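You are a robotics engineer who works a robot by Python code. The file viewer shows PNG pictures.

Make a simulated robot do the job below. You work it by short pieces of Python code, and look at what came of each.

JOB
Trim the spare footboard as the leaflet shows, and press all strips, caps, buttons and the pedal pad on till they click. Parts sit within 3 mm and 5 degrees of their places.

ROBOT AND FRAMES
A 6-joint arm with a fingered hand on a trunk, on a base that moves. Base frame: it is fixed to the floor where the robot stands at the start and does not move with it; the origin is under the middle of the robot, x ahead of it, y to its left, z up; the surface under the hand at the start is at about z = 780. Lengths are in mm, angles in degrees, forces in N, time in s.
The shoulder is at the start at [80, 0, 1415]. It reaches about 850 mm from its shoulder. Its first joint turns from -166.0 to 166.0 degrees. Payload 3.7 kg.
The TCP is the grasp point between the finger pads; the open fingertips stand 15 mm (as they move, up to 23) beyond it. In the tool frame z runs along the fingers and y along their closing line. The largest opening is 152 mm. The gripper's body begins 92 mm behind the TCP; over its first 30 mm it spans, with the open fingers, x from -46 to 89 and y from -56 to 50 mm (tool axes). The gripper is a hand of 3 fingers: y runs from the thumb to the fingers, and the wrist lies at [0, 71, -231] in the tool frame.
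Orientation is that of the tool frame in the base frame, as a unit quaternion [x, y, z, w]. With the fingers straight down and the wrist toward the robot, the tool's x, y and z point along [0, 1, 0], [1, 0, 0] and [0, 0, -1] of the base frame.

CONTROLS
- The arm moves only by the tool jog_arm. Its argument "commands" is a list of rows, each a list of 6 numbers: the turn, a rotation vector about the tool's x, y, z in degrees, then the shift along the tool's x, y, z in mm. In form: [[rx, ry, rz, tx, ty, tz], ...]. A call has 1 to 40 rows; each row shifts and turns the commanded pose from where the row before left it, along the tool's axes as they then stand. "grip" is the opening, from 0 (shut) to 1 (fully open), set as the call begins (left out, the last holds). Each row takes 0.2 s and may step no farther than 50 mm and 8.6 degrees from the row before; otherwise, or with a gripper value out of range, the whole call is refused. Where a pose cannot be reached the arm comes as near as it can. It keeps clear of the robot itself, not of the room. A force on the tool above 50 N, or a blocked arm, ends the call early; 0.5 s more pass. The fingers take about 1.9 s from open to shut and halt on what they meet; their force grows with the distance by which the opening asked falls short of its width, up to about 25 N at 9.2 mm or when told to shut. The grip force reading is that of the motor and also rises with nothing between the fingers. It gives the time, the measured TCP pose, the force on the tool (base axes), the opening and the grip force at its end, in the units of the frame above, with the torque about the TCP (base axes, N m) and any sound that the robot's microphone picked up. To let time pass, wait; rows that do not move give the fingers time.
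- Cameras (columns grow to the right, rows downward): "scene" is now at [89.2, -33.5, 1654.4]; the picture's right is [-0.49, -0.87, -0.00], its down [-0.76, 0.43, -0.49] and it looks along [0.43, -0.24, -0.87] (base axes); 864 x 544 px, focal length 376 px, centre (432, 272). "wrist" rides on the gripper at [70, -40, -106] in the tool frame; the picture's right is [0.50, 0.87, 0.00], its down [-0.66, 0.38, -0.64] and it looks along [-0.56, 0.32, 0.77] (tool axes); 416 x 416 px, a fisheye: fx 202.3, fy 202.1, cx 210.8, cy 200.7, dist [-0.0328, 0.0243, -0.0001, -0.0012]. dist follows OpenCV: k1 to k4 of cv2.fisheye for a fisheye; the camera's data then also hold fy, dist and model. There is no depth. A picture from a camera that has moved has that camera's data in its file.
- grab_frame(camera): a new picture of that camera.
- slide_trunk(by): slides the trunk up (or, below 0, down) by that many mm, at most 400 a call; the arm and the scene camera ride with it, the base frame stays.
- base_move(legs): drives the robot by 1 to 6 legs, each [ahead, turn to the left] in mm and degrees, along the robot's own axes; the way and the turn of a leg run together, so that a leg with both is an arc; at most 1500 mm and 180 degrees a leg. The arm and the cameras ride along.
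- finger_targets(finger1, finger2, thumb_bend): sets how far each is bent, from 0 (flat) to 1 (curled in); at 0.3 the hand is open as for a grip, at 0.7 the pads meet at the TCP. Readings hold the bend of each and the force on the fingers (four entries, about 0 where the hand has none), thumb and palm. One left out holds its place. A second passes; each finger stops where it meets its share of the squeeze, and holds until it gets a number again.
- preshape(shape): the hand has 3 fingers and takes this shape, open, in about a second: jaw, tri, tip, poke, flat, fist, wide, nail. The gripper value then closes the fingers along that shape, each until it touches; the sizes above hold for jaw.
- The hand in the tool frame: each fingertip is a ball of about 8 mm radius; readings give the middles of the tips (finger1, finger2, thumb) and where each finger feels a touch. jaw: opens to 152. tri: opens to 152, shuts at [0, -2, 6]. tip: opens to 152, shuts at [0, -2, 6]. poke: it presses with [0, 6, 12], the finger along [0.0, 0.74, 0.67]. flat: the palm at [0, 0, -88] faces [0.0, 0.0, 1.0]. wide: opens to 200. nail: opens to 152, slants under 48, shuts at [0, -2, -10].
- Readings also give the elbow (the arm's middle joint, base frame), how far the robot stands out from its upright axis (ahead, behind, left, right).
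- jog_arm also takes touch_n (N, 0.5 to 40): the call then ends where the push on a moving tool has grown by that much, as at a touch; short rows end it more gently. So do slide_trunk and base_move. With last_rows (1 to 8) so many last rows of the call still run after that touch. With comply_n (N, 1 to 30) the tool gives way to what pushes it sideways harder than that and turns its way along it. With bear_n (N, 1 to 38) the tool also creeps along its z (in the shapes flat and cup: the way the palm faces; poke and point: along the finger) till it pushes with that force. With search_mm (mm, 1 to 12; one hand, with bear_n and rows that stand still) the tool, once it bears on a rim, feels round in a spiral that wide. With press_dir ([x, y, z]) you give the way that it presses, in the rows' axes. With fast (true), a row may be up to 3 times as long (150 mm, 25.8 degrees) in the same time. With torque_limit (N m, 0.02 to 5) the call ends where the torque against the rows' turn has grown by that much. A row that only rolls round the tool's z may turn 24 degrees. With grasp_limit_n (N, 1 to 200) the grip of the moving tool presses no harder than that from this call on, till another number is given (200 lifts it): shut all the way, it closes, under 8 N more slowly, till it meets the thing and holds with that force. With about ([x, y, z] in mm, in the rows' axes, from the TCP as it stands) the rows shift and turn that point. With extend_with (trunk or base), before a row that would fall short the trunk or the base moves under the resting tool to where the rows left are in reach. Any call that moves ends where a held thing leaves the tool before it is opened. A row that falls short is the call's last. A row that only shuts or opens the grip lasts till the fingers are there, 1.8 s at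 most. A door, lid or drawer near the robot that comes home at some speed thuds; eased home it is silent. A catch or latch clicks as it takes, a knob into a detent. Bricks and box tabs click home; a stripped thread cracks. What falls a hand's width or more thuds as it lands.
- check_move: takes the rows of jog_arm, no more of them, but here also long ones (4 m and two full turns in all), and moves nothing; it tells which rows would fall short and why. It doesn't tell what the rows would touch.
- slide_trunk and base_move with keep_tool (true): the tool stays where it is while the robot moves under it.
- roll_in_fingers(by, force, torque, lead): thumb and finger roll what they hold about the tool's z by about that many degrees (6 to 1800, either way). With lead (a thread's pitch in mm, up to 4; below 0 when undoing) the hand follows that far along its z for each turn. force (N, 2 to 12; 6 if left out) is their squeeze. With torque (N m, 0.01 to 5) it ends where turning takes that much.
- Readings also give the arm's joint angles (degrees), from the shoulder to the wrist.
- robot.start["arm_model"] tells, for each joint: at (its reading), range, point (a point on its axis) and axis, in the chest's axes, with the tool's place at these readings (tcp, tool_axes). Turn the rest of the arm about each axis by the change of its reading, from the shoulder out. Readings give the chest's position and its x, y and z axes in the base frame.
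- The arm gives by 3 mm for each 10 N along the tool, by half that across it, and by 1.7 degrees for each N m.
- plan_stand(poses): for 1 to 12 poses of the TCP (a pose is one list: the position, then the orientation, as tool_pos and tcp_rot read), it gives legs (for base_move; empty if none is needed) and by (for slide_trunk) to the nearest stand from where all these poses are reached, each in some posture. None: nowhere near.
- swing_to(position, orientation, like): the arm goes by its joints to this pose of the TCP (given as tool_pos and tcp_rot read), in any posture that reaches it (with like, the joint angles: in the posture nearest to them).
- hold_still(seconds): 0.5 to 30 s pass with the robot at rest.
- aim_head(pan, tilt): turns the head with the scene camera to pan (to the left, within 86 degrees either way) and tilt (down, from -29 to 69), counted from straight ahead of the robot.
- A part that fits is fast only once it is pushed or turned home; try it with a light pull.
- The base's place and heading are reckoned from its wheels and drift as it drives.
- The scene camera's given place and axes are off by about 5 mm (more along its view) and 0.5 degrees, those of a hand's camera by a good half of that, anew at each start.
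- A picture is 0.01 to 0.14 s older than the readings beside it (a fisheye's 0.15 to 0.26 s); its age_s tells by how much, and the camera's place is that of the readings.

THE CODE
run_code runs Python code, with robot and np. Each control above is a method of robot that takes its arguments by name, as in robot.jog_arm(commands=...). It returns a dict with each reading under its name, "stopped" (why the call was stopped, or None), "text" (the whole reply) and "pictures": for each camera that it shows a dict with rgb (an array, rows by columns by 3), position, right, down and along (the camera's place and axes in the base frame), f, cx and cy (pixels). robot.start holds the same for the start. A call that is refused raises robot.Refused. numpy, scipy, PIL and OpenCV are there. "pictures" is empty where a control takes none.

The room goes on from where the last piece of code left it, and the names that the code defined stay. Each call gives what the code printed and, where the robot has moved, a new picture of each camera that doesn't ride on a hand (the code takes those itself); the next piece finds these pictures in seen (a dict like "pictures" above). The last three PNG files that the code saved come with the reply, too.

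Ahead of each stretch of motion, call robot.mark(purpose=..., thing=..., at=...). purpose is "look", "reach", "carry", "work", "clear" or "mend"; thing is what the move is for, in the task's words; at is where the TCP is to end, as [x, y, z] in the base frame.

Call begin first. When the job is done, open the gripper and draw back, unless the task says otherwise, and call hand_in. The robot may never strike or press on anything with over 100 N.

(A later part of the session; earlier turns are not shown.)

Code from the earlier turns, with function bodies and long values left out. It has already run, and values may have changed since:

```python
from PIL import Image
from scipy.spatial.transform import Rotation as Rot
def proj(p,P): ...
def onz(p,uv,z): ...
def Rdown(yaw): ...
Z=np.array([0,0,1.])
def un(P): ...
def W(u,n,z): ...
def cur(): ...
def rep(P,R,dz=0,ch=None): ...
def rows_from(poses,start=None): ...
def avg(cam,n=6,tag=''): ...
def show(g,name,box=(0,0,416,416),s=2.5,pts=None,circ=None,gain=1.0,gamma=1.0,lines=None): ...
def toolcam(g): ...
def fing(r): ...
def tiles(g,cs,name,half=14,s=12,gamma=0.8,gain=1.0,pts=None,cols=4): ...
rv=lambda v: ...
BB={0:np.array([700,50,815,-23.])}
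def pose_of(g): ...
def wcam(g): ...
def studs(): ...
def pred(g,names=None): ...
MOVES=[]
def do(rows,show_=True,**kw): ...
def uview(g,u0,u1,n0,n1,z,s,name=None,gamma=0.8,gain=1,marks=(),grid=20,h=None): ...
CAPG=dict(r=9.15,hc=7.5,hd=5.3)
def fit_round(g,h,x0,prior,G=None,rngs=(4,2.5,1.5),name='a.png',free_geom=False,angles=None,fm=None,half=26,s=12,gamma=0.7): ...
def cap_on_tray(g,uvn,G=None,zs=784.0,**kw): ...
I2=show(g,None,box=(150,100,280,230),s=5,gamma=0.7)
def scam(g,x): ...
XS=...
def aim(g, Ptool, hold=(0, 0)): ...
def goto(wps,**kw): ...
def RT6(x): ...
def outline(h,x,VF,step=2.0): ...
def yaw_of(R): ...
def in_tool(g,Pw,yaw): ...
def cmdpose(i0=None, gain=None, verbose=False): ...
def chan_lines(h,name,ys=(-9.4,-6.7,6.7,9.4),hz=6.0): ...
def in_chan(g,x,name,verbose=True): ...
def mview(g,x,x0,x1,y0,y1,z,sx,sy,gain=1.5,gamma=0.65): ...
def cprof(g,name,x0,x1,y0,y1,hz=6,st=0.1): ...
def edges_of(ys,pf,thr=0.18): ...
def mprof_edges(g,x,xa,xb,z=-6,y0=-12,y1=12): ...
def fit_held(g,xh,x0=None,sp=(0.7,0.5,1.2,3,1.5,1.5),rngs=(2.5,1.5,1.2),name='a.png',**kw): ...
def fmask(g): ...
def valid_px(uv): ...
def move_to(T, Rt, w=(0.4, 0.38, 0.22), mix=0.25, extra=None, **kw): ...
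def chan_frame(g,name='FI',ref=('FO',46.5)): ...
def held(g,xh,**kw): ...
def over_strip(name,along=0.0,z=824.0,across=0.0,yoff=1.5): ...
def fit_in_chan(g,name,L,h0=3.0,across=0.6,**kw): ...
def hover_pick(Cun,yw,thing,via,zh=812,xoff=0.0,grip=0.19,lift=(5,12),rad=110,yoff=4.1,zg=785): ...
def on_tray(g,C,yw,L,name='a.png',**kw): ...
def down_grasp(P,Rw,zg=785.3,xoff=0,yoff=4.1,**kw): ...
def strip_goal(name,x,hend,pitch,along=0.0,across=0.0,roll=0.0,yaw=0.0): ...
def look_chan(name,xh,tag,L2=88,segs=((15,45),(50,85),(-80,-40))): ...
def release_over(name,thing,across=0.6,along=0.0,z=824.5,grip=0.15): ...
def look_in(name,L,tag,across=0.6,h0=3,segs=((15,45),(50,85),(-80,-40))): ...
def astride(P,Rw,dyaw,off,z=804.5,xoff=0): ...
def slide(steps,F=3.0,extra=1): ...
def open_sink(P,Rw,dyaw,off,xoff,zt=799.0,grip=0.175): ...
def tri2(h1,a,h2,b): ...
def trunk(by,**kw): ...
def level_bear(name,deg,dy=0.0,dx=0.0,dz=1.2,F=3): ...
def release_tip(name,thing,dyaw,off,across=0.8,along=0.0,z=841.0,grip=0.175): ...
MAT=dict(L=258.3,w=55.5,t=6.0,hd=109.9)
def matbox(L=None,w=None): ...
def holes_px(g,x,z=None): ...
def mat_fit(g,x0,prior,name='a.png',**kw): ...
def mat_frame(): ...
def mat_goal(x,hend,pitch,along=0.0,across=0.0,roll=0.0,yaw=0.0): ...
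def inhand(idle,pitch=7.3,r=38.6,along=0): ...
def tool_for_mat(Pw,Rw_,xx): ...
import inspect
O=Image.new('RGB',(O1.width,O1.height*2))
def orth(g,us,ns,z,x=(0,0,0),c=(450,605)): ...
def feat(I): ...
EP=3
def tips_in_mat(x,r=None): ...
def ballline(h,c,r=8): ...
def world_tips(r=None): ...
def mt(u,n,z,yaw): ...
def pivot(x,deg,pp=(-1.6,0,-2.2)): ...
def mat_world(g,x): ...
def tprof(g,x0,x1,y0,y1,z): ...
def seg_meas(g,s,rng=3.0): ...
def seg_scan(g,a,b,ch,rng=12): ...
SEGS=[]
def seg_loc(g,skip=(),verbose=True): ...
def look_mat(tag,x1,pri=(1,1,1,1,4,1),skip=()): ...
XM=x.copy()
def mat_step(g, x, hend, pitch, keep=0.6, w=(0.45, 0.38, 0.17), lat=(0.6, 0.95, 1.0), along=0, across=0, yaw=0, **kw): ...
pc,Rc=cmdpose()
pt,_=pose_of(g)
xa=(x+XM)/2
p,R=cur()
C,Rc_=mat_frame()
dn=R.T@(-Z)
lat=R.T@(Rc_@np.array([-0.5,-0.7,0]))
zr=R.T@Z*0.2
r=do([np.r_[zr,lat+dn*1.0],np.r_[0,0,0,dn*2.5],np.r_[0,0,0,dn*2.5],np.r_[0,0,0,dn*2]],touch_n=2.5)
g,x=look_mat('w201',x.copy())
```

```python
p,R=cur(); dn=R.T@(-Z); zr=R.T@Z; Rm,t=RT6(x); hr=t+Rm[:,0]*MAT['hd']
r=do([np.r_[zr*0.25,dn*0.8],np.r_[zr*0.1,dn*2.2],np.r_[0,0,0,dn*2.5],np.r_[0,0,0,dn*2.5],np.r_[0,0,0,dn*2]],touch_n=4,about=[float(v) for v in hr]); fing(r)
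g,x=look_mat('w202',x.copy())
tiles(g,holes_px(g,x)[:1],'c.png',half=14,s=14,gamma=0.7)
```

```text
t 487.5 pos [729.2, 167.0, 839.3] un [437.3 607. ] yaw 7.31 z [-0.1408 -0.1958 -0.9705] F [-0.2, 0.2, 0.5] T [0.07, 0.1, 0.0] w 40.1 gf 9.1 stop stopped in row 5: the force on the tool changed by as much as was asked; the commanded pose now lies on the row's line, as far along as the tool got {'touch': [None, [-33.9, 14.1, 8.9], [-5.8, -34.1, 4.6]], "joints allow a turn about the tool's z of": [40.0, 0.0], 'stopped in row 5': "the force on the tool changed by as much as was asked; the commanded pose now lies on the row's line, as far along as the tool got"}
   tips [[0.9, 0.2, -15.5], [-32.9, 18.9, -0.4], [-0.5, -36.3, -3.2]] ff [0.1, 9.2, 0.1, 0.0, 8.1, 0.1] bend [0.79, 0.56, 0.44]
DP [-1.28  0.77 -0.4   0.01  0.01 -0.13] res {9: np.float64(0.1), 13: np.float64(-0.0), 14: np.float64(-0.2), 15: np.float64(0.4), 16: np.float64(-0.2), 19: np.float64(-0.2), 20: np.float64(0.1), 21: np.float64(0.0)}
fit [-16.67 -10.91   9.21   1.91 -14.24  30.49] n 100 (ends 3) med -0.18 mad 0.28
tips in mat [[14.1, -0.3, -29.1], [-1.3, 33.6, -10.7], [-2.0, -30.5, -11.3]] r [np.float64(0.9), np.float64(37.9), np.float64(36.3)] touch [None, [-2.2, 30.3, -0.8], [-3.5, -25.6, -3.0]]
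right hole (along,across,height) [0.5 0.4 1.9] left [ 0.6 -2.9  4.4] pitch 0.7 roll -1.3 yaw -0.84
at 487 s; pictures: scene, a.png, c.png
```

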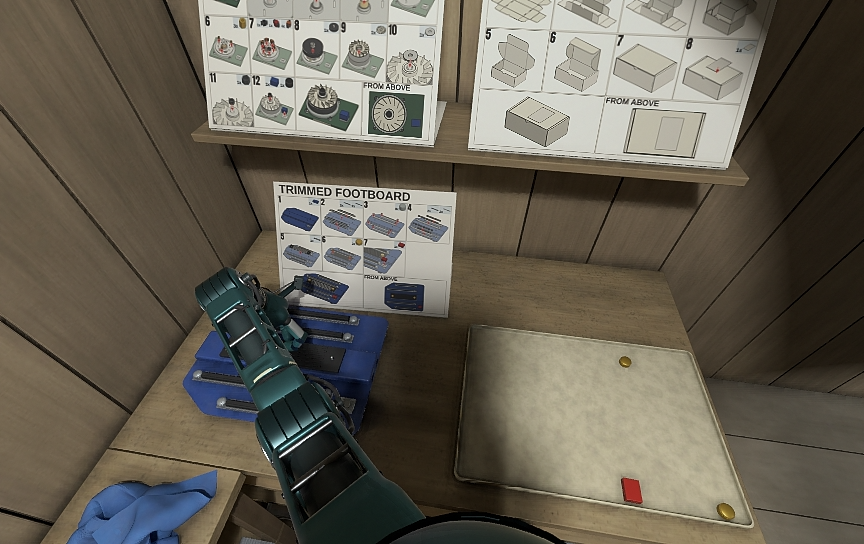

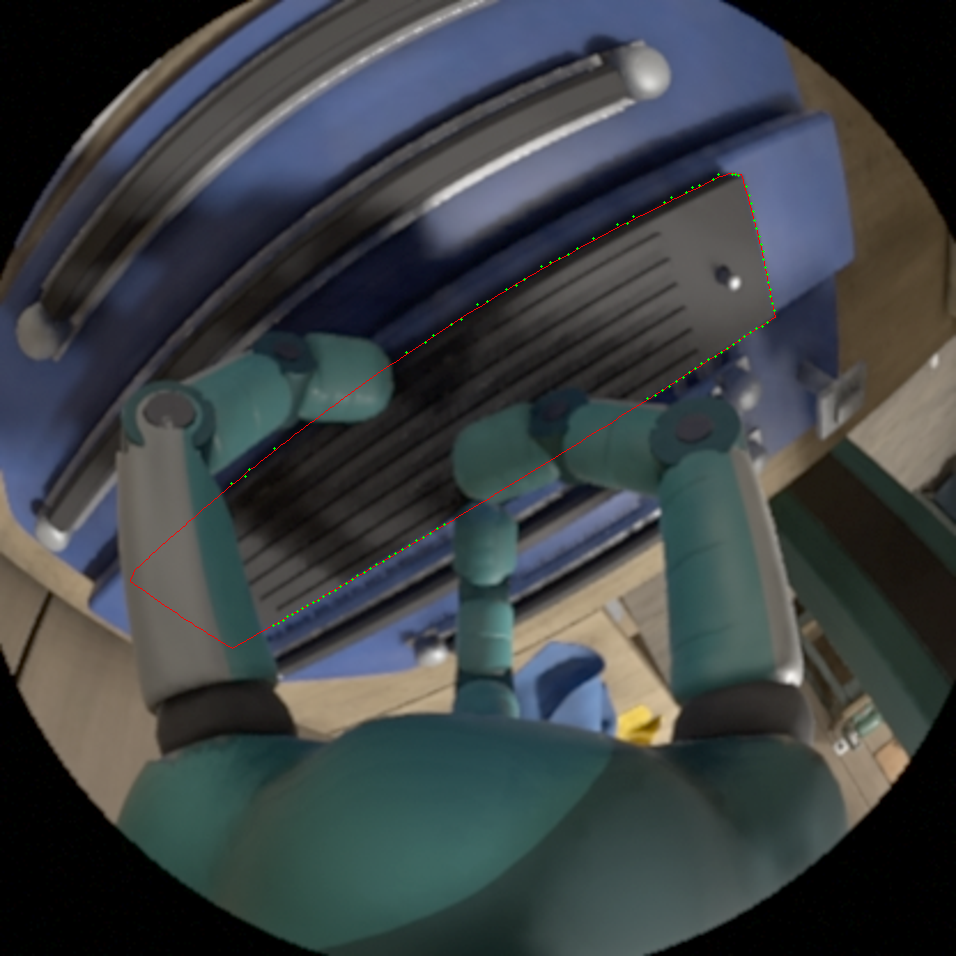

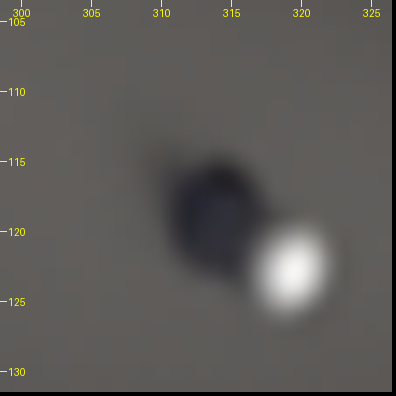

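```python
p,R=cur(); up=R.T@Z
robot.mark(purpose='clear',thing='mat',at=[float(v) for v in (p+Z*40).round(0)])
r=do([[0]*6],grip=0.44); fing(r)
```

```text
t 489.8 pos [729.7, 167.2, 839.8] un [437.6 607.4] yaw 7.33 z [-0.1381 -0.1957 -0.9709] F [0.5, 0.6, 1.8] T [0.03, -0.07, -0.05] w 69.4 gf 5.0 stop None {'mean force': [-0.42, 0.02, 2.17], 'touch': [None, [-33.1, 15.4, 7.4], [-2.8, -39.7, 10.7]], "joints allow a turn about the tool's z of": [40.0, 0.0]}
   tips [[32.7, 18.7, 1.3], [-36.2, 21.2, 3.3], [0.1, -43.0, 4.7]] ff [0.0, 1.9, 0.1, 0.0, 2.6, 0.0] bend [0.55, 0.53, 0.51]
at 490 s; pictures: scene
```

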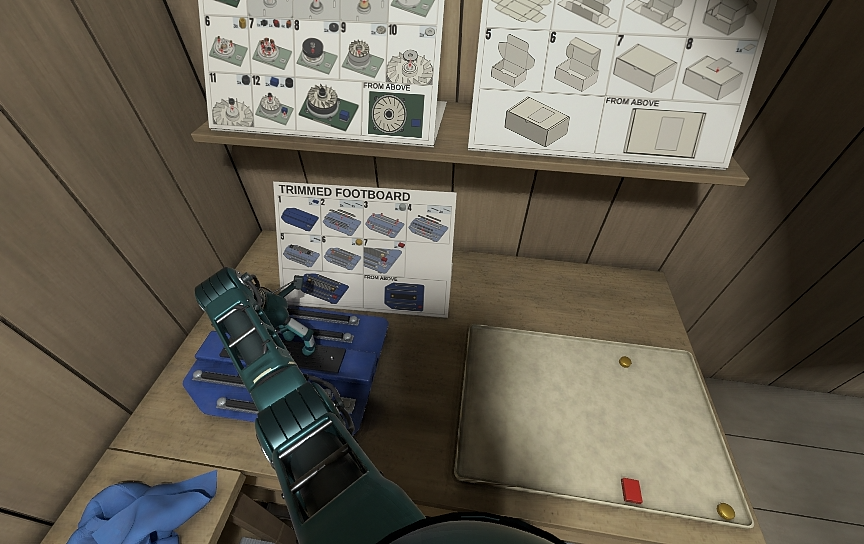

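```python
gs=avg('scene',10,'s16'); hs_=scam(gs,XS)
I1=uview(gs,-200,-450,410,790,790,2.6,None,h=hs_,grid=20)
I2=tiles(gs,[(625,361),(725,511),(631,490),(331,357)],None,half=20,s=8,cols=2)
O=Image.new('RGB',(I1.width+I2.width,max(I1.height,I2.height))); O.paste(I1,(0,0)); O.paste(I2,(I1.width,0)); O.save('a.png')
print(un(np.asarray(hs_['position'])),hs_['position'][2])
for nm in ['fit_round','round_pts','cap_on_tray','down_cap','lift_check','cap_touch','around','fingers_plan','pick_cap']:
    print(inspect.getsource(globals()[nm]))
print(CAPG)
```

```text
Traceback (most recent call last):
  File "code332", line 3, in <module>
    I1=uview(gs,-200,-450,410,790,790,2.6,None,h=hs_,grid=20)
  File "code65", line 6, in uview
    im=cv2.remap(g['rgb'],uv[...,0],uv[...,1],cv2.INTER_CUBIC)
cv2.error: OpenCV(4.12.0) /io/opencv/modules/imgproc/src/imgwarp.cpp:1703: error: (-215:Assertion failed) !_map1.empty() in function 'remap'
at 490 s; pictures: none, as the robot has not moved
```

```python
I1=uview(gs,-450,-200,410,790,790,2.6,None,h=hs_,grid=20)
I2=tiles(gs,[(625,361),(725,511),(631,490),(331,357)],None,half=20,s=8,cols=2)
O=Image.new('RGB',(I1.width+I2.width,max(I1.height,I2.height))); O.paste(I1,(0,0)); O.paste(I2,(I1.width,0)); O.save('a.png')
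print(un(np.asarray(hs_['position'])),hs_['position'][2])
print(CAPG)
```

```text
[ 72.07200245 232.04909211] 1528.6931533569914
{'r': 9.15, 'hc': 7.5, 'hd': 5.3}
at 490 s; pictures: a.png
```

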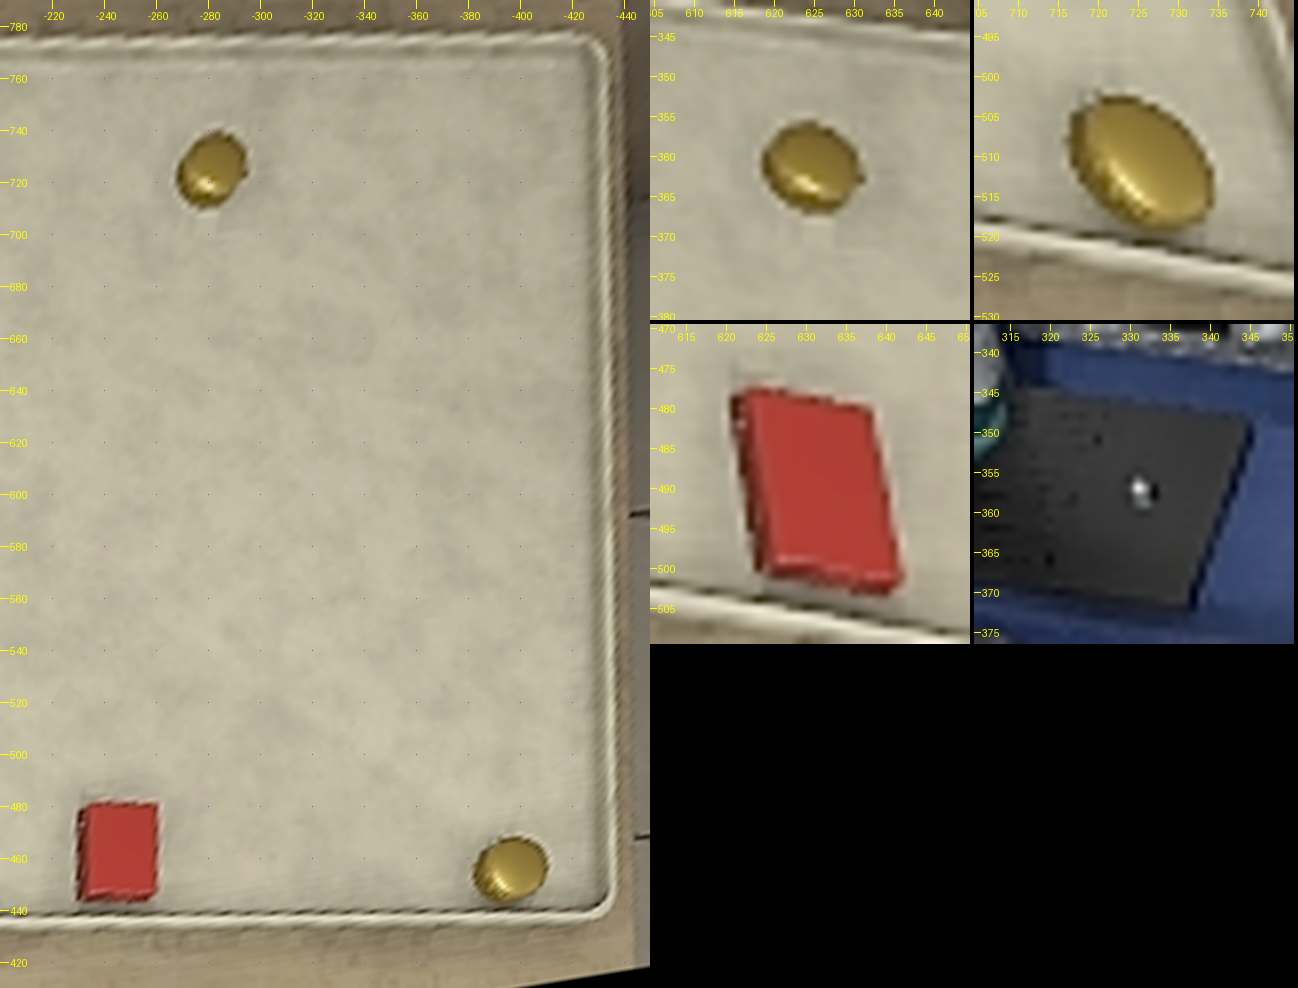

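```python
ST=studs()
for dz in (-45,-60,-80):
    print('dz',dz)
    for nm,P,yw in (('b1',W(-281,724,782),-83),('b1 up',W(-281,724,830),-83),('CL',ST['CL']+Z*-10,0),('CL',ST['CL']+Z*-10,-22),('CL',ST['CL']+Z*-10,-52),('CL up',ST['CL']+Z*25,-22),('CR',ST['CR']+Z*-10,-22),('CR',ST['CR']+Z*-10,-52),('CR up',ST['CR']+Z*35,-52),('b2',W(-396,455,782),-143),('b2',W(-380,480,850),-143),('pad',W(-245,463,800),-113),('pad up',W(-245,463,860),-113),('brk',W(284,510,850),-22),('brk up',W(284,510,875),-22),('mid',W(100,620,880),-50)):
        print('  ',nm,yw,rep(P,Rdown(yw),dz))
```

```text
dz -45
   b1 -83 [23, 54, 35, -23, -56, -142] e0.0 elb [-92, 461] z1051
   b1 up -83 [23, 54, 47, -21, -66, -147] e0.0 elb [-90, 459] z1047
   CL 0 [-62, 69, 13, -27, -50, -136] e1.8 elb [326, 390] z1129
   CL -22 [-63, 69, 13, -37, -60, -111] e14.1 elb [331, 382] z1129
   CL -52 [-64, 69, 13, -41, -75, -84] e35.9 elb [335, 378] z1131
   CL up -22 [-64, 72, 13, -36, -64, -114] e8.4 elb [336, 384] z1149
   CR -22 [-47, 30, 93, -24, -90, -147] e0.0 elb [187, 354] z944
   CR -52 [-50, 35, 84, -39, -102, -121] e0.0 elb [209, 365] z962
   CR up -52 [-50, 38, 88, -40, -107, -126] e0.0 elb [219, 375] z976
   b2 -143 [47, 35, 73, -36, -90, -119] e0.0 elb [-127, 336] z963
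   b2 -143 [43, 39, 81, -38, -101, -124] e0.0 elb [-132, 358] z980
   pad -113 [35, 14, 113, -29, -97, -143] e0.0 elb [-23, 291] z899
   pad up -113 [35, 20, 119, -31, -108, -149] e0.0 elb [-45, 315] z913
   brk -22 [-50, 17, 122, -27, -106, -152] e0.0 elb [146, 297] z905
   brk up -22 [-50, 20, 125, -28, -111, -155] e0.0 elb [158, 309] z912
   mid -50 [-19, 25, 117, -25, -107, -156] e0.0 elb [92, 372] z926
dz -60
   b1 -83 [23, 54, 40, -22, -59, -144] e0.0 elb [-91, 459] z1032
   b1 up -83 [23, 54, 50, -21, -69, -148] e0.0 elb [-91, 460] z1033
   CL 0 [-62, 67, 21, -25, -55, -139] e0.0 elb [323, 388] z1104
   CL -22 [-63, 70, 13, -37, -61, -112] e11.5 elb [333, 383] z1122
   CL -52 [-64, 70, 13, -40, -77, -85] e33.4 elb [337, 379] z1124
   CL up -22 [-64, 73, 13, -36, -65, -115] e6.4 elb [337, 385] z1142
   CR -22 [-47, 31, 94, -25, -93, -148] e0.0 elb [191, 358] z933
   CR -52 [-50, 36, 85, -39, -104, -123] e0.0 elb [212, 368] z951
   CR up -52 [-50, 40, 89, -41, -109, -128] e0.0 elb [223, 379] z966
   b2 -143 [47, 36, 75, -36, -92, -121] e0.0 elb [-129, 338] z950
   b2 -143 [43, 40, 82, -38, -103, -125] e0.0 elb [-135, 361] z969
   pad -113 [35, 16, 115, -30, -100, -144] e0.0 elb [-28, 296] z887
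   pad up -113 [35, 22, 121, -31, -111, -151] e0.0 elb [-52, 323] z903
   brk -22 [-50, 19, 124, -28, -109, -154] e0.0 elb [153, 304] z894
   brk up -22 [-50, 22, 126, -29, -113, -157] e0.0 elb [165, 317] z903
   mid -50 [-19, 27, 118, -26, -110, -157] e0.0 elb [94, 381] z917
dz -80
   b1 -83 [23, 53, 44, -22, -64, -146] e0.0 elb [-90, 459] z1011
   b1 up -83 [23, 55, 52, -20, -72, -149] e0.0 elb [-92, 462] z1017
   CL 0 [-62, 65, 29, -23, -61, -142] e0.0 elb [320, 386] z1073
   CL -22 [-64, 72, 13, -36, -64, -114] e8.4 elb [336, 384] z1114
   CL -52 [-64, 72, 13, -40, -79, -87] e30.5 elb [339, 380] z1115
   CL up -22 [-64, 75, 13, -35, -67, -116] e4.2 elb [339, 386] z1133
   CR -22 [-47, 33, 96, -25, -96, -150] e0.0 elb [196, 364] z919
   CR -52 [-50, 38, 87, -40, -106, -125] e0.0 elb [217, 373] z937
   CR up -52 [-50, 42, 90, -41, -112, -130] e0.0 elb [228, 385] z954
   b2 -143 [47, 37, 78, -36, -95, -123] e0.0 elb [-132, 340] z934
   b2 -143 [43, 42, 84, -39, -106, -127] e0.0 elb [-140, 365] z956
   pad -113 [35, 18, 117, -30, -104, -146] e0.0 elb [-35, 304] z871
   pad up -113 [35, 25, 122, -32, -114, -153] e0.0 elb [-60, 333] z891
   brk -22 [-50, 21, 125, -28, -112, -156] e0.0 elb [163, 314] z881
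   brk up -22 [-51, 24, 127, -30, -115, -158] e6.2 elb [173, 323] z888
   mid -50 [-19, 29, 119, -26, -113, -159] e0.0 elb [97, 394] z905
at 490 s; pictures: none, as the robot has not moved
```

```python
for dz in (-60,-75,-90):
    print(dz,[rep(ST['CL']+Z*z_,Rdown(yw),dz)[:42] for yw in (8,15) for z_ in (-10,25)])
p,R=cur(); pc,Rc=cmdpose()
B1=W(-281,724,784.5); DZ=-75
Th=B1+Z*(32-DZ)+Rdown(-83)[:,1]*0
robot.mark(purpose='clear',thing='mat',at=[float(v) for v in (p+Z*35).round(0)])
r=do([np.r_[0,0,0,R.T@Z*k] for k in (6,12,16)],grip=0.46); fing(r)
g=avg('wrist',8,'w203')
show(g,'a.png',s=2.4,gamma=0.7,pts=[v for v in pred(g).values() if valid_px(v)],lines=outline(toolcam(g),in_tool(g,mat_frame()[0],BB[EP][3]),matbox()))
```

```text
-60 ['[-61, 63, 29, -18, -56, -151] e0.0 elb [31', '[-61, 63, 38, -17, -64, -154] e0.0 elb [31', '[-60, 61, 33, -12, -56, -161] e0.0 elb [30', '[-60, 61, 40, -11, -63, -163] e0.0 elb [30']
-75 ['[-61, 62, 34, -17, -60, -153] e0.0 elb [31', '[-61, 63, 40, -16, -66, -155] e0.0 elb [31', '[-60, 61, 37, -12, -59, -162] e0.0 elb [30', '[-60, 62, 42, -11, -66, -163] e0.0 elb [31']
-90 ['[-61, 62, 37, -17, -63, -154] e0.0 elb [31', '[-61, 64, 42, -16, -69, -156] e0.0 elb [31', '[-60, 61, 39, -11, -62, -162] e0.0 elb [30', '[-60, 63, 44, -11, -68, -164] e0.0 elb [31']
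t 490.8 pos [730.6, 167.0, 874.4] un [437.8 608.3] yaw 7.33 z [-0.1381 -0.1957 -0.9709] F [0.1, 0.1, 1.0] T [-0.01, 0.01, 0.03] w 69.5 gf 0.0 stop None {"joints allow a turn about the tool's z of": [50.0, 0.0]}
   tips [[36.5, 21.7, 5.0], [-37.7, 20.2, 3.8], [0.1, -43.0, 4.7]] ff [0.0, 0.1, 0.0, 0.0, 0.0, 0.1] bend [0.52, 0.52, 0.5]
at 491 s; pictures: scene, a.png
```

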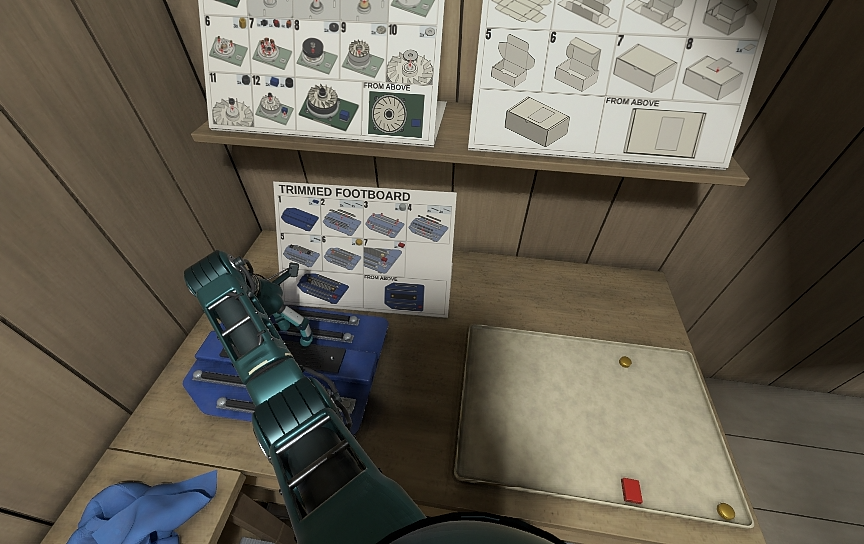

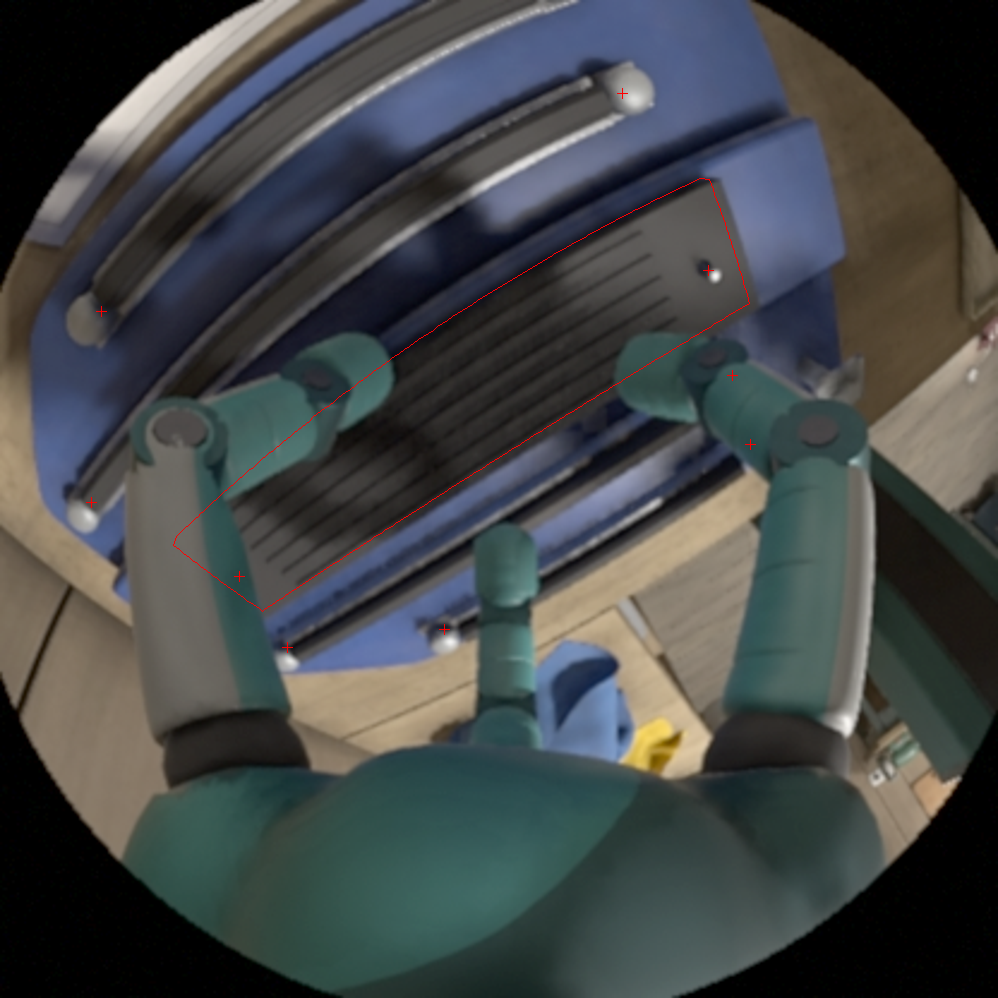

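```python
robot.mark(purpose='reach',thing='button',at=[float(v) for v in (B1+Z*-2).round(0)])
DZ=-75; Th=B1+Z*(34-DZ)
r=goto([(W(100,650,895),Rdown(-38)),(Th,Rdown(-83))],rad=200,grip=0.225)
r=trunk(DZ); fing(r)
g=avg('wrist',8,'w204')
p,R=pose_of(g); uv=proj(wcam(g),B1+Z*5); show(g,'a.png',s=2.3,gamma=0.8,pts=[uv]); tiles(g,[uv],'b.png',half=30,s=14)
```

```text
max err 0.0 J6min -96 J7 -167..-148 J4min 50 elbow zmin 973 (n 376)
[[417, 609, 876], [382, 614, 878], [340, 619, 880], [299, 624, 883], [257, 630, 885], [216, 635, 888], [174, 641, 890], [133, 648, 891], [92, 654, 892], [50, 661, 893], [9, 668, 894], [-32, 676, 894], [-73, 684, 894], [-114, 692, 894], [-156, 700, 894], [-197, 708, 894], [-238, 716, 894], [-267, 721, 894], [-281, 724, 894]]
t 495.0 pos [559.0, -543.3, 891.9] un [-283.3  726.2] yaw -83.12 z [ 4.e-03  2.e-04 -1.e+00] F [-0.4, 1.4, -0.2] T [0.01, 0.0, 0.02] w 34.5 gf 0.0 stop None {"joints allow a turn about the tool's z of": [30.0, -20.0]}
   tips [[22.1, 13.2, -9.7], [-22.6, 12.6, -9.1], [0.3, -25.5, -9.3]] ff [0.0, 0.0, 0.1, 0.1, 0.0, 0.0] bend [0.66, 0.66, 0.53]
t 496.5 pos [559.5, -543.0, 818.3] un [-282.9  726.5] yaw -83.01 z [ 0.0042 -0.0037 -1.    ] F [0.1, 0.0, 0.2] T [0.0, 0.0, 0.01] w 34.5 gf 0.0 stop None {}
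   tips [[22.1, 13.2, -9.7], [-22.6, 12.6, -9.1], [0.3, -25.5, -9.3]] ff [0.0, 0.1, 0.1, 0.0, 0.0, 0.0] bend [0.66, 0.66, 0.53]
at 497 s; pictures: scene, a.png, b.png
```

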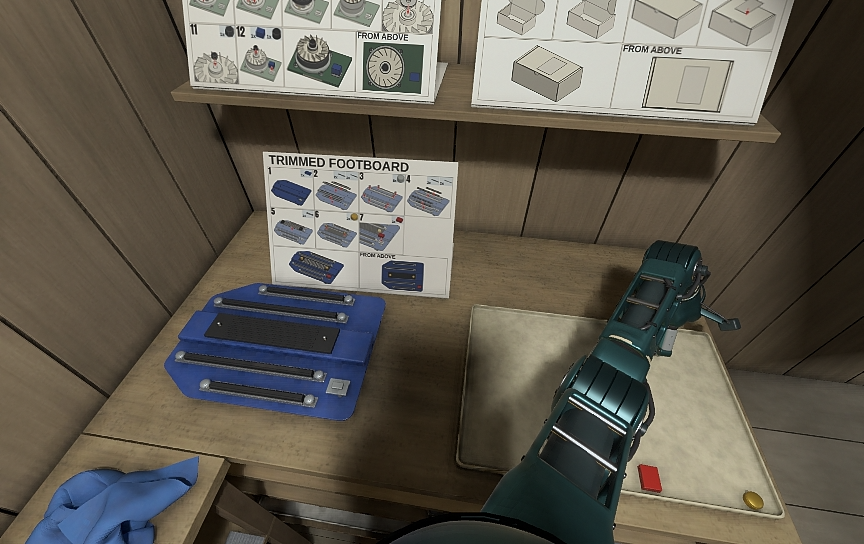

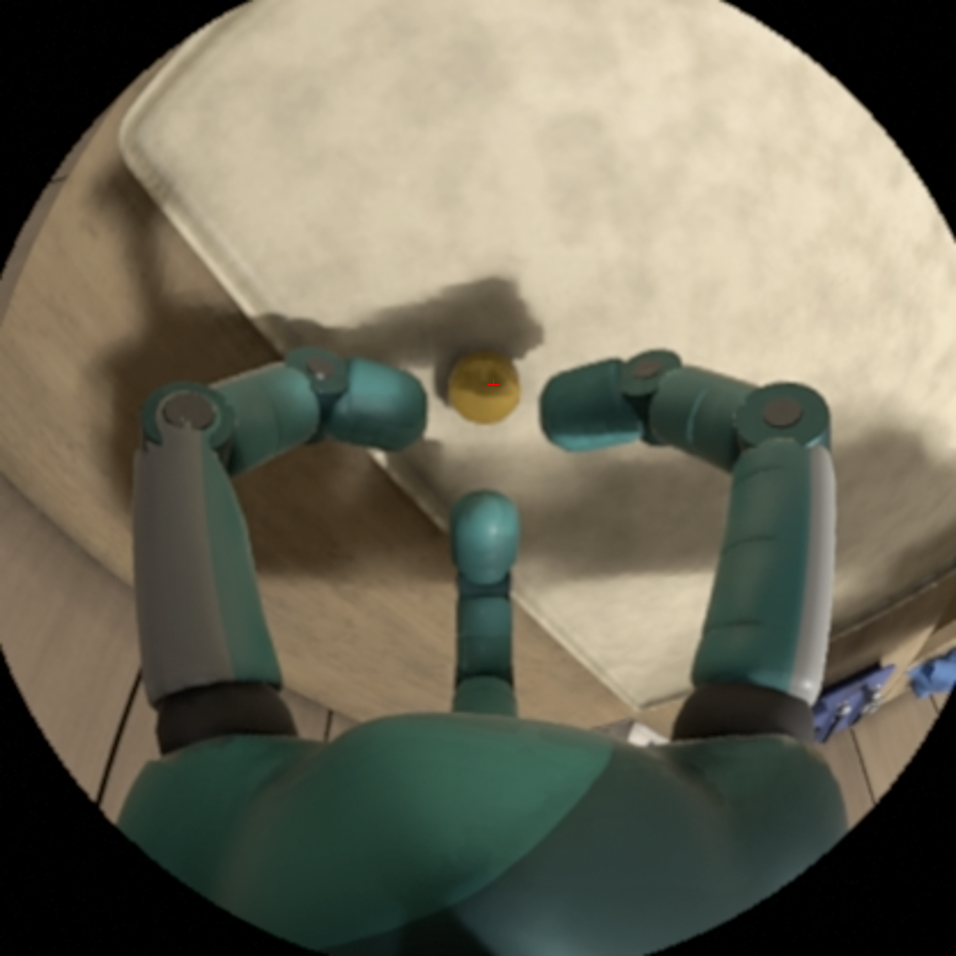

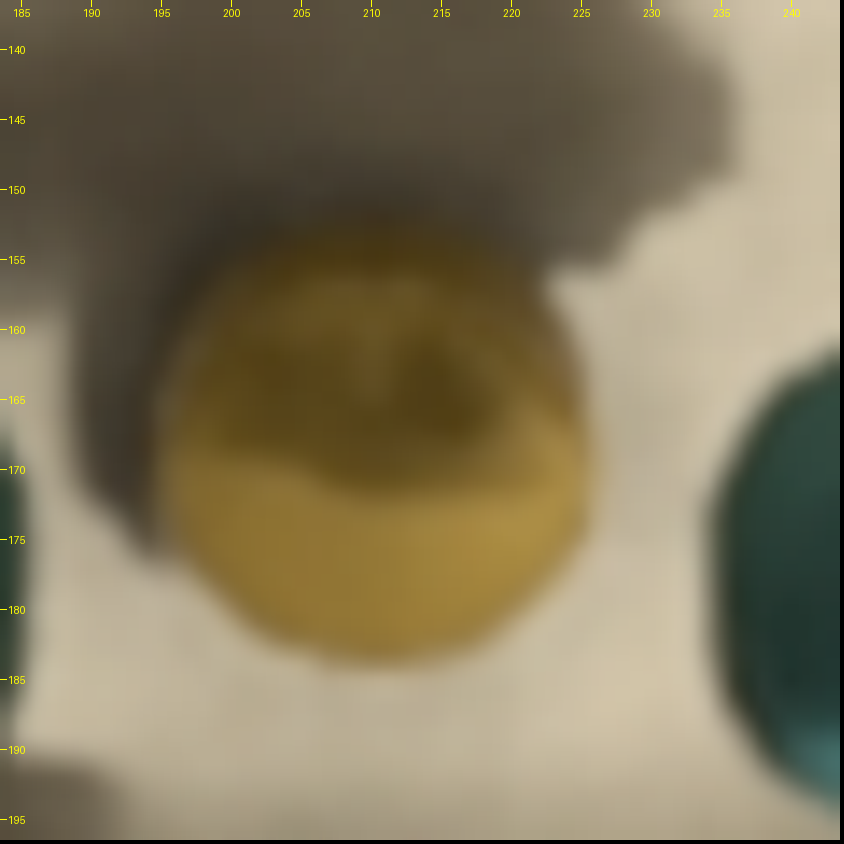

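```python
def yel(g):
    im=g['rgb'].astype(np.float32)+4; s=(im[...,0]-im[...,2])/(im[...,0]+im[...,2]); h=dict(g); h['rgb']=np.repeat(np.clip(s*380,0,255)[...,None],3,2).astype(np.uint8); return h
p,R=pose_of(g); e=Rot.from_matrix(R.T@Rdown(yaw_of(R))).as_euler('xyz',degrees=True); P=R.T@(onz(wcam(g),(210.3,168.3),790)*[1,1,0]+Z*784-p)
for gg in (yel(g),g):
    xb=fit_round(gg,toolcam(g),[*P,*e,12,6,6],lambda x:np.r_[((p+R@x[:3])[2]-784)/0.2,(x[3:6]-e)/0.1,(x[7]-6)/3,(x[8]-6)/3],free_geom=True,fm=np.zeros((416,416),bool),name='a.png' if gg is not g else 'b.png'); print(un(p+R@xb[:3]))
gs=avg('scene',10,'s17'); hs_=scam(gs,XS); C,Rc_=mat_frame()
V,F=matbox(); Vw=C+V@Rc_.T
top=[Vw[i] for i in (2,3,7,6,2)]
show(gs,'c.png',box=(160,270,400,430),s=6,gamma=0.7,lines=[proj(hs_,np.array(top))],pts=[proj(hs_,ST[n]) for n in ('CL','CR')])
```

```text
round fit [-1.86  1.21 34.66 -0.2   0.17 -0.   11.29  9.32  3.61] n 47 median -0.02 mad 0.14
[-280.77316365  727.12392825]
round fit [-2.68  1.61 34.66 -0.2   0.17  0.   12.16  6.1   8.67] n 46 median -0.00 mad 0.13
[-280.01743252  727.63831284]
at 497 s; pictures: a.png, b.png, c.png
```

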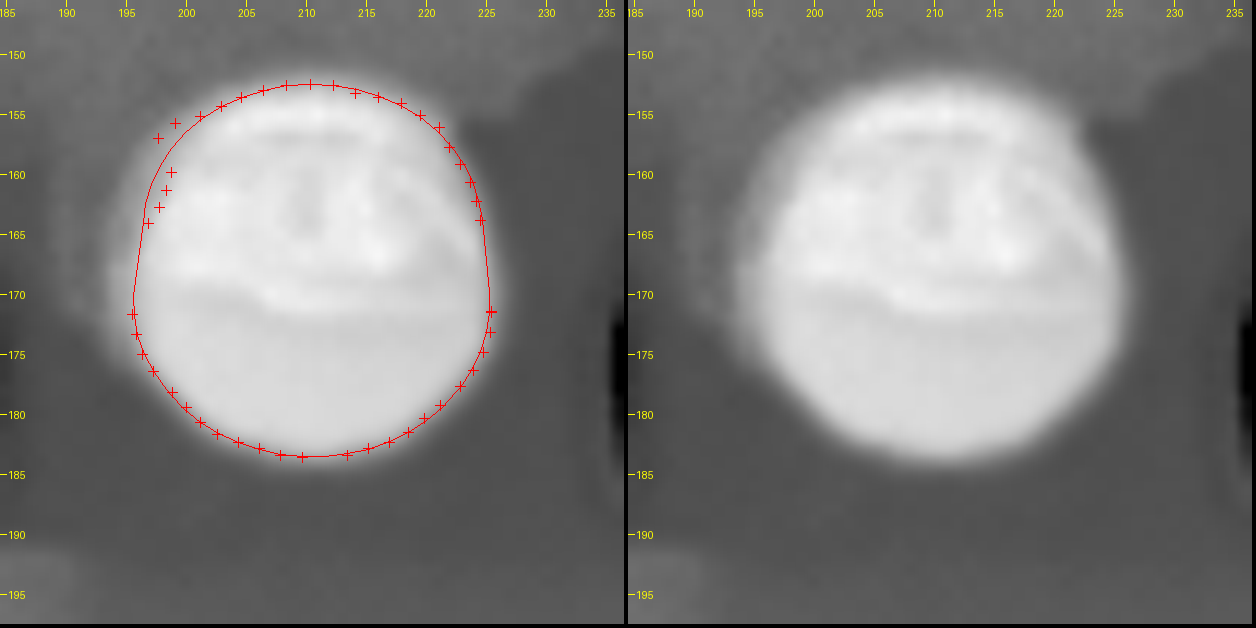

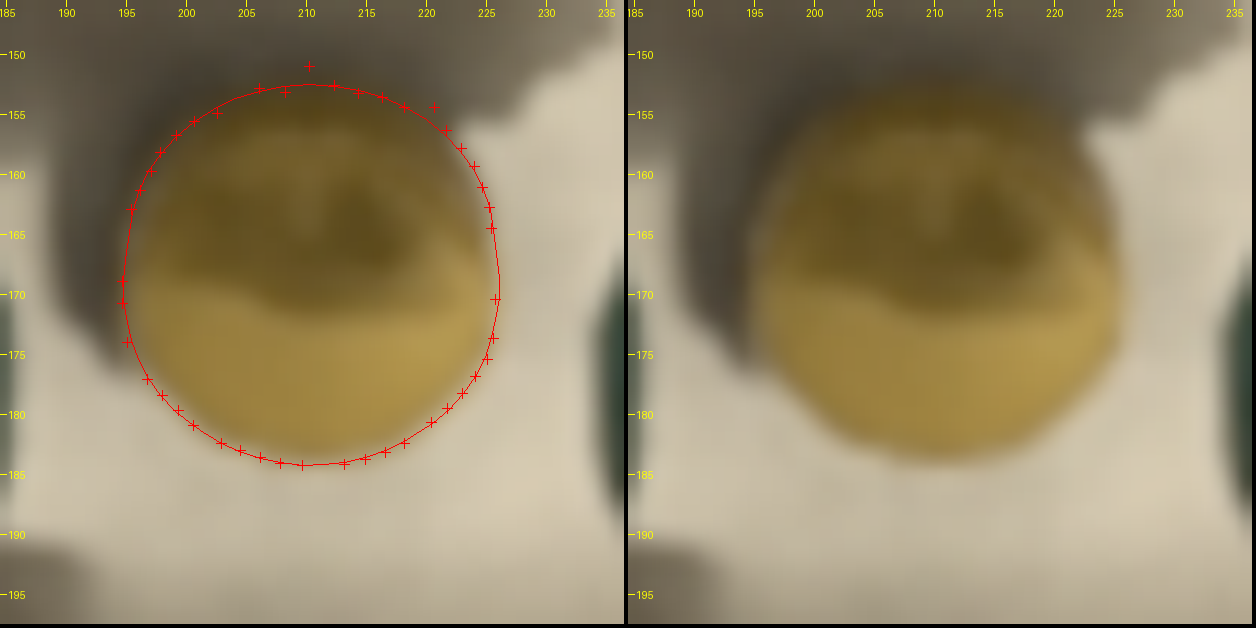

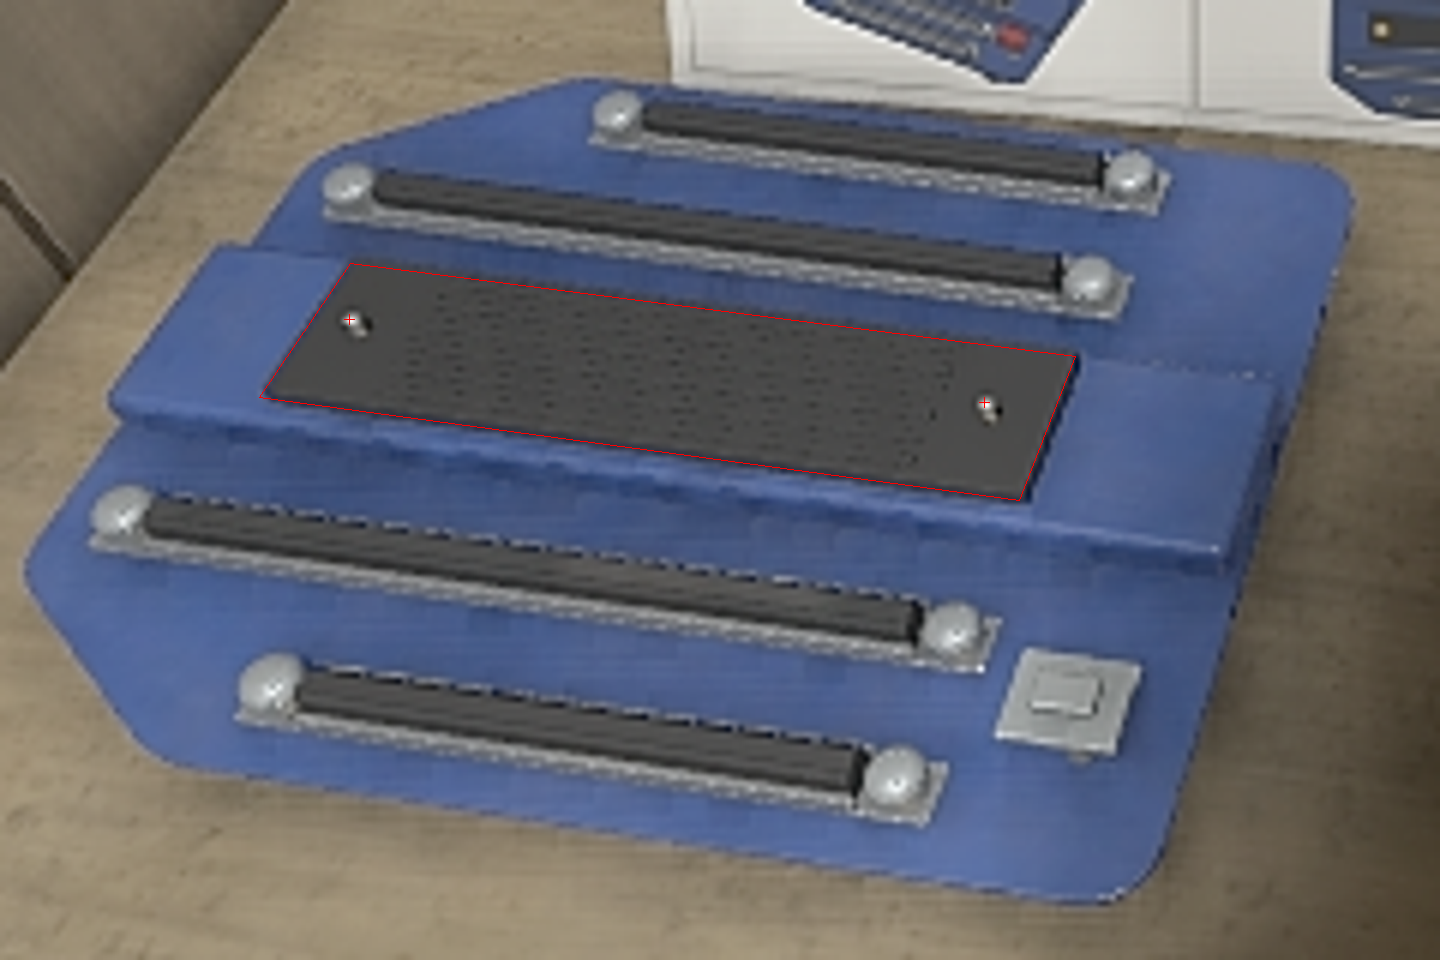

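```python
for m in MOVES:
    a=m['after']
    if 262<a['time']<346:
        rows=np.array(m['rows']); print(a['time'],len(rows),rows.sum(0).round(1).tolist() if len(rows) else '',m['kw'],'->',un(np.array(a['tool_pos'])).round(1),a['tool_pos'][2],'F',a['wrist_force'][2],'w',a['gripper_width'],a.get('heard',''),(a['stopped'] or '')[:30],[t[2] if t else None for t in (a.get('touch') or [])])
```

```text
262.6 6 [0.0, 0.0, 0.0, -0.6, -0.4, 12.3] {'grip': 0.18, 'touch_n': 9} -> [-333.3  736. ] 781.7 F 3.3 w 27.4   [-1.9, -2.3, -1.7]
263.9 5 [0.0, 0.0, 0.0, 0.3, 0.5, 0.0] {'grip': 0, 'grasp_limit_n': 5, 'bear_n': 3} -> [-333.4  734.7] 781.7 F 1.6 w 16.7   [-9.5, -11.5, -8.8]
268.7 22 [0.1, -0.1, -36.4, -358.7, 614.7, -49.2] {} -> [332.8 492.1] 829.8 F 0.4 w 16.1   [-11.2, -11.9, -12.0]
269.8 3 [0.0, 0.0, 0.0, 1.3, 0.2, 12.9] {} -> [332.5 492.4] 818.1 F -0.6 w 16.1   [-10.8, -12.1, -12.2]
271.7 7 [0.0, 0.0, 0.0, 0.6, 0.7, 0.0] {'bear_n': 4} -> [330.8 490.8] 807.5 F 0.7 w 15.8   [-11.9, -10.1, -11.8]
273.2 3 [0.0, 0.0, 0.0, 0.0, 0.0, -14.5] {'grip': 0.14} -> [330.7 489.7] 821.6 F -0.1 w 20.9   []
276.1 10 [0.0, 0.0, 0.0, -0.8, 0.1, 0.0] {'bear_n': 22, 'grip': 0, 'grasp_limit_n': 12} -> [331.5 490.5] 816.0 F 22.1 w 0.1 snap  [-6.8, -7.2, None]
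277.1 3 [0.0, 0.0, 0.0, 0.0, 0.0, -48.0] {'grip': 0.068} -> [332.3 491.8] 851.8 F -0.5 w 9.8   []
279.5 10 [0.1, -0.1, 22.6, 157.7, -291.7, -9.5] {} -> [ 45.  654.6] 860.4 F 0.2 w 10.2   []
298.9 4 [0.0, 0.0, 15.0, -41.7, -106.3, -11.6] {} -> [ -6.9 760.5] 873.5 F 1.0 w 10.2   []
304.1 10 [0.0, 0.0, 0.0, 0.0, -1.8, 37.4] {'touch_n': 2} -> [ -9.  759.3] 793.6 F 1.5 w 10.2  stopped in row 9: the force on [-1.8, None, None]
307.3 13 [0.0, 0.0, 0.0, 57.9, -62.6, 0.0] {'bear_n': 2.5} -> [-91.8 737.9] 793.8 F 3.2 w 10.3   [None, -2.6, -2.1]
308.9 6 [0.0, 0.0, 0.0, 0.0, 0.0, 12.1] {'grip': 0.175, 'touch_n': 9} -> [-90.3 738.1] 782.5 F 3.0 w 26.8   [-1.2, -1.4, -3.0]
310.1 5 [0.0, 0.0, 0.0, 0.1, -0.2, 0.0] {'grip': 0, 'grasp_limit_n': 5, 'bear_n': 3} -> [-90.7 736.8] 782.0 F 2.1 w 15.9   [-10.1, -9.4, -9.4]
314.6 20 [-0.1, 0.0, -84.7, -506.3, 221.1, -50.3] {} -> [529.3 722. ] 830.3 F 0.0 w 15.2   [-10.6, -12.3, -11.2]
315.7 3 [0.0, 0.0, 0.0, -1.0, -0.6, 12.8] {} -> [531.7 722.9] 817.4 F 0.0 w 14.4   [-10.7, -11.4, -12.2]
317.6 7 [0.0, 0.0, 0.0, -0.2, 0.8, 0.0] {'bear_n': 4} -> [532.1 722.4] 806.8 F 1.5 w 15.2   [-10.0, -11.9, -11.8]
319.1 3 [0.0, 0.0, 0.0, 0.0, 0.0, -14.5] {'grip': 0.14} -> [531.4 721.8] 820.2 F -0.5 w 20.9   []
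321.8 10 [0.0, 0.0, 0.0, -0.4, 0.3, 0.0] {'bear_n': 22, 'grip': 0, 'grasp_limit_n': 12} -> [530.5 720.6] 816.4 F 21.2 w 0.0 snap  [None, -7.6, None]
322.7 2 [0.0, 0.0, 0.0, 0.0, 0.0, -40.0] {'grip': 0.068} -> [531.  722.1] 841.4 F -0.5 w 9.9   []
325.9 14 [0.0, 0.1, 81.7, 402.6, -141.9, 17.8] {} -> [ 51.3 762.3] 823.4 F 0.0 w 10.1   []
328.3 10 [0.0, 0.0, 0.0, 3.8, -2.3, 37.7] {'touch_n': 2} -> [ 47.9 759.4] 792.0 F 0.8 w 10.7  stopped in row 9: the force on []
330.4 8 [0.0, 0.0, 0.0, 33.9, -16.3, 0.0] {'bear_n': 2.5} -> [ 15.9 739. ] 793.8 F 3.6 w 10.6   [None, -1.9, None]
332.0 6 [0.0, 0.0, 0.0, -2.2, -0.8, 11.8] {'grip': 0.155, 'touch_n': 9} -> [ 15.1 740.1] 781.5 F 3.7 w 24.2   [-1.9, -12.8, -11.1]
333.2 5 [0.0, 0.0, 0.0, 1.3, 1.6, 0.0] {'grip': 0, 'grasp_limit_n': 5, 'bear_n': 3} -> [ 17.5 739.2] 781.1 F 3.1 w 16.4   [-10.6, -9.0, -10.0]
337.7 20 [-0.2, 0.0, -61.0, -463.6, 312.8, -52.6] {} -> [611.3 670.7] 832.2 F 0.4 w 15.4   [-11.9, -11.2, -10.4]
338.8 3 [0.0, 0.0, 0.0, 0.7, -1.0, 13.7] {} -> [611.6 671.5] 817.9 F 0.3 w 15.2   [-11.9, -11.4, -12.1]
340.7 7 [0.0, 0.0, 0.0, 0.8, -0.8, 3.0] {'bear_n': 4} -> [611.2 672.7] 809.3 F 2.9 w 15.0   [-9.1, -11.1, -12.6]
342.3 3 [0.0, 0.0, 0.0, 0.0, 0.0, -12.5] {'grip': 0.14} -> [610.  672.6] 819.4 F 0.2 w 20.9   []
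344.6 11 [0.0, 0.0, 0.0, -0.6, 0.3, -2.5] {'bear_n': 22, 'grip': 0, 'grasp_limit_n': 12} -> [612.5 672.3] 815.3 F 21.1 w 0.1 snap  [-5.9, -5.6, None]
at 497 s; pictures: none, as the robot has not moved
```

```python
BG={'r':12.0,'hc':7.0,'hd':6.5}
d=aim(g,[-2.3,1.4,34.66],hold=(0,0))
pc,Rc=cmdpose(); D=pc[2]-779.5
rows=[[0,0,0,d[0]*0.5,d[1]*0.5,7],[0,0,0,d[0]*0.4,d[1]*0.4,12],[0,0,0,d[0]*0.1,d[1]*0.1,D-19-8.5]]
r=do(rows+[[0,0,0,0,0,4.5]]); fing(r)
g=avg('wrist',6,'w205'); xb=cap_on_tray(g,(-280.4,727.4),G=BG)
```

```text
seen [-2.3  1.4 34.7] from commanded [-1.9  1.9 34.3]
t 497.7 pos [560.2, -539.9, 781.7] un [-279.7  726. ] yaw -83.00 z [ 0.0021 -0.0019 -1.    ] F [0.4, -0.2, 1.9] T [0.01, -0.02, 0.02] w 34.5 gf 0.2 stop None {'touch': [[20.1, 11.7, -0.5], [-21.2, 13.2, -1.9], None], "joints allow a turn about the tool's z of": [20.0, -20.0]}
   tips [[22.1, 13.2, -9.7], [-22.6, 12.6, -9.1], [0.3, -25.5, -9.3]] ff [1.0, 0.3, 0.0, 0.1, 0.3, 0.1] bend [0.66, 0.66, 0.53]
round fit [-0.23 -1.53 -2.04 -0.09  0.08 -0.  ] n 42 median -0.13 mad 0.25
  world [-281.1  726.5]
at 498 s; pictures: scene, a.png
```

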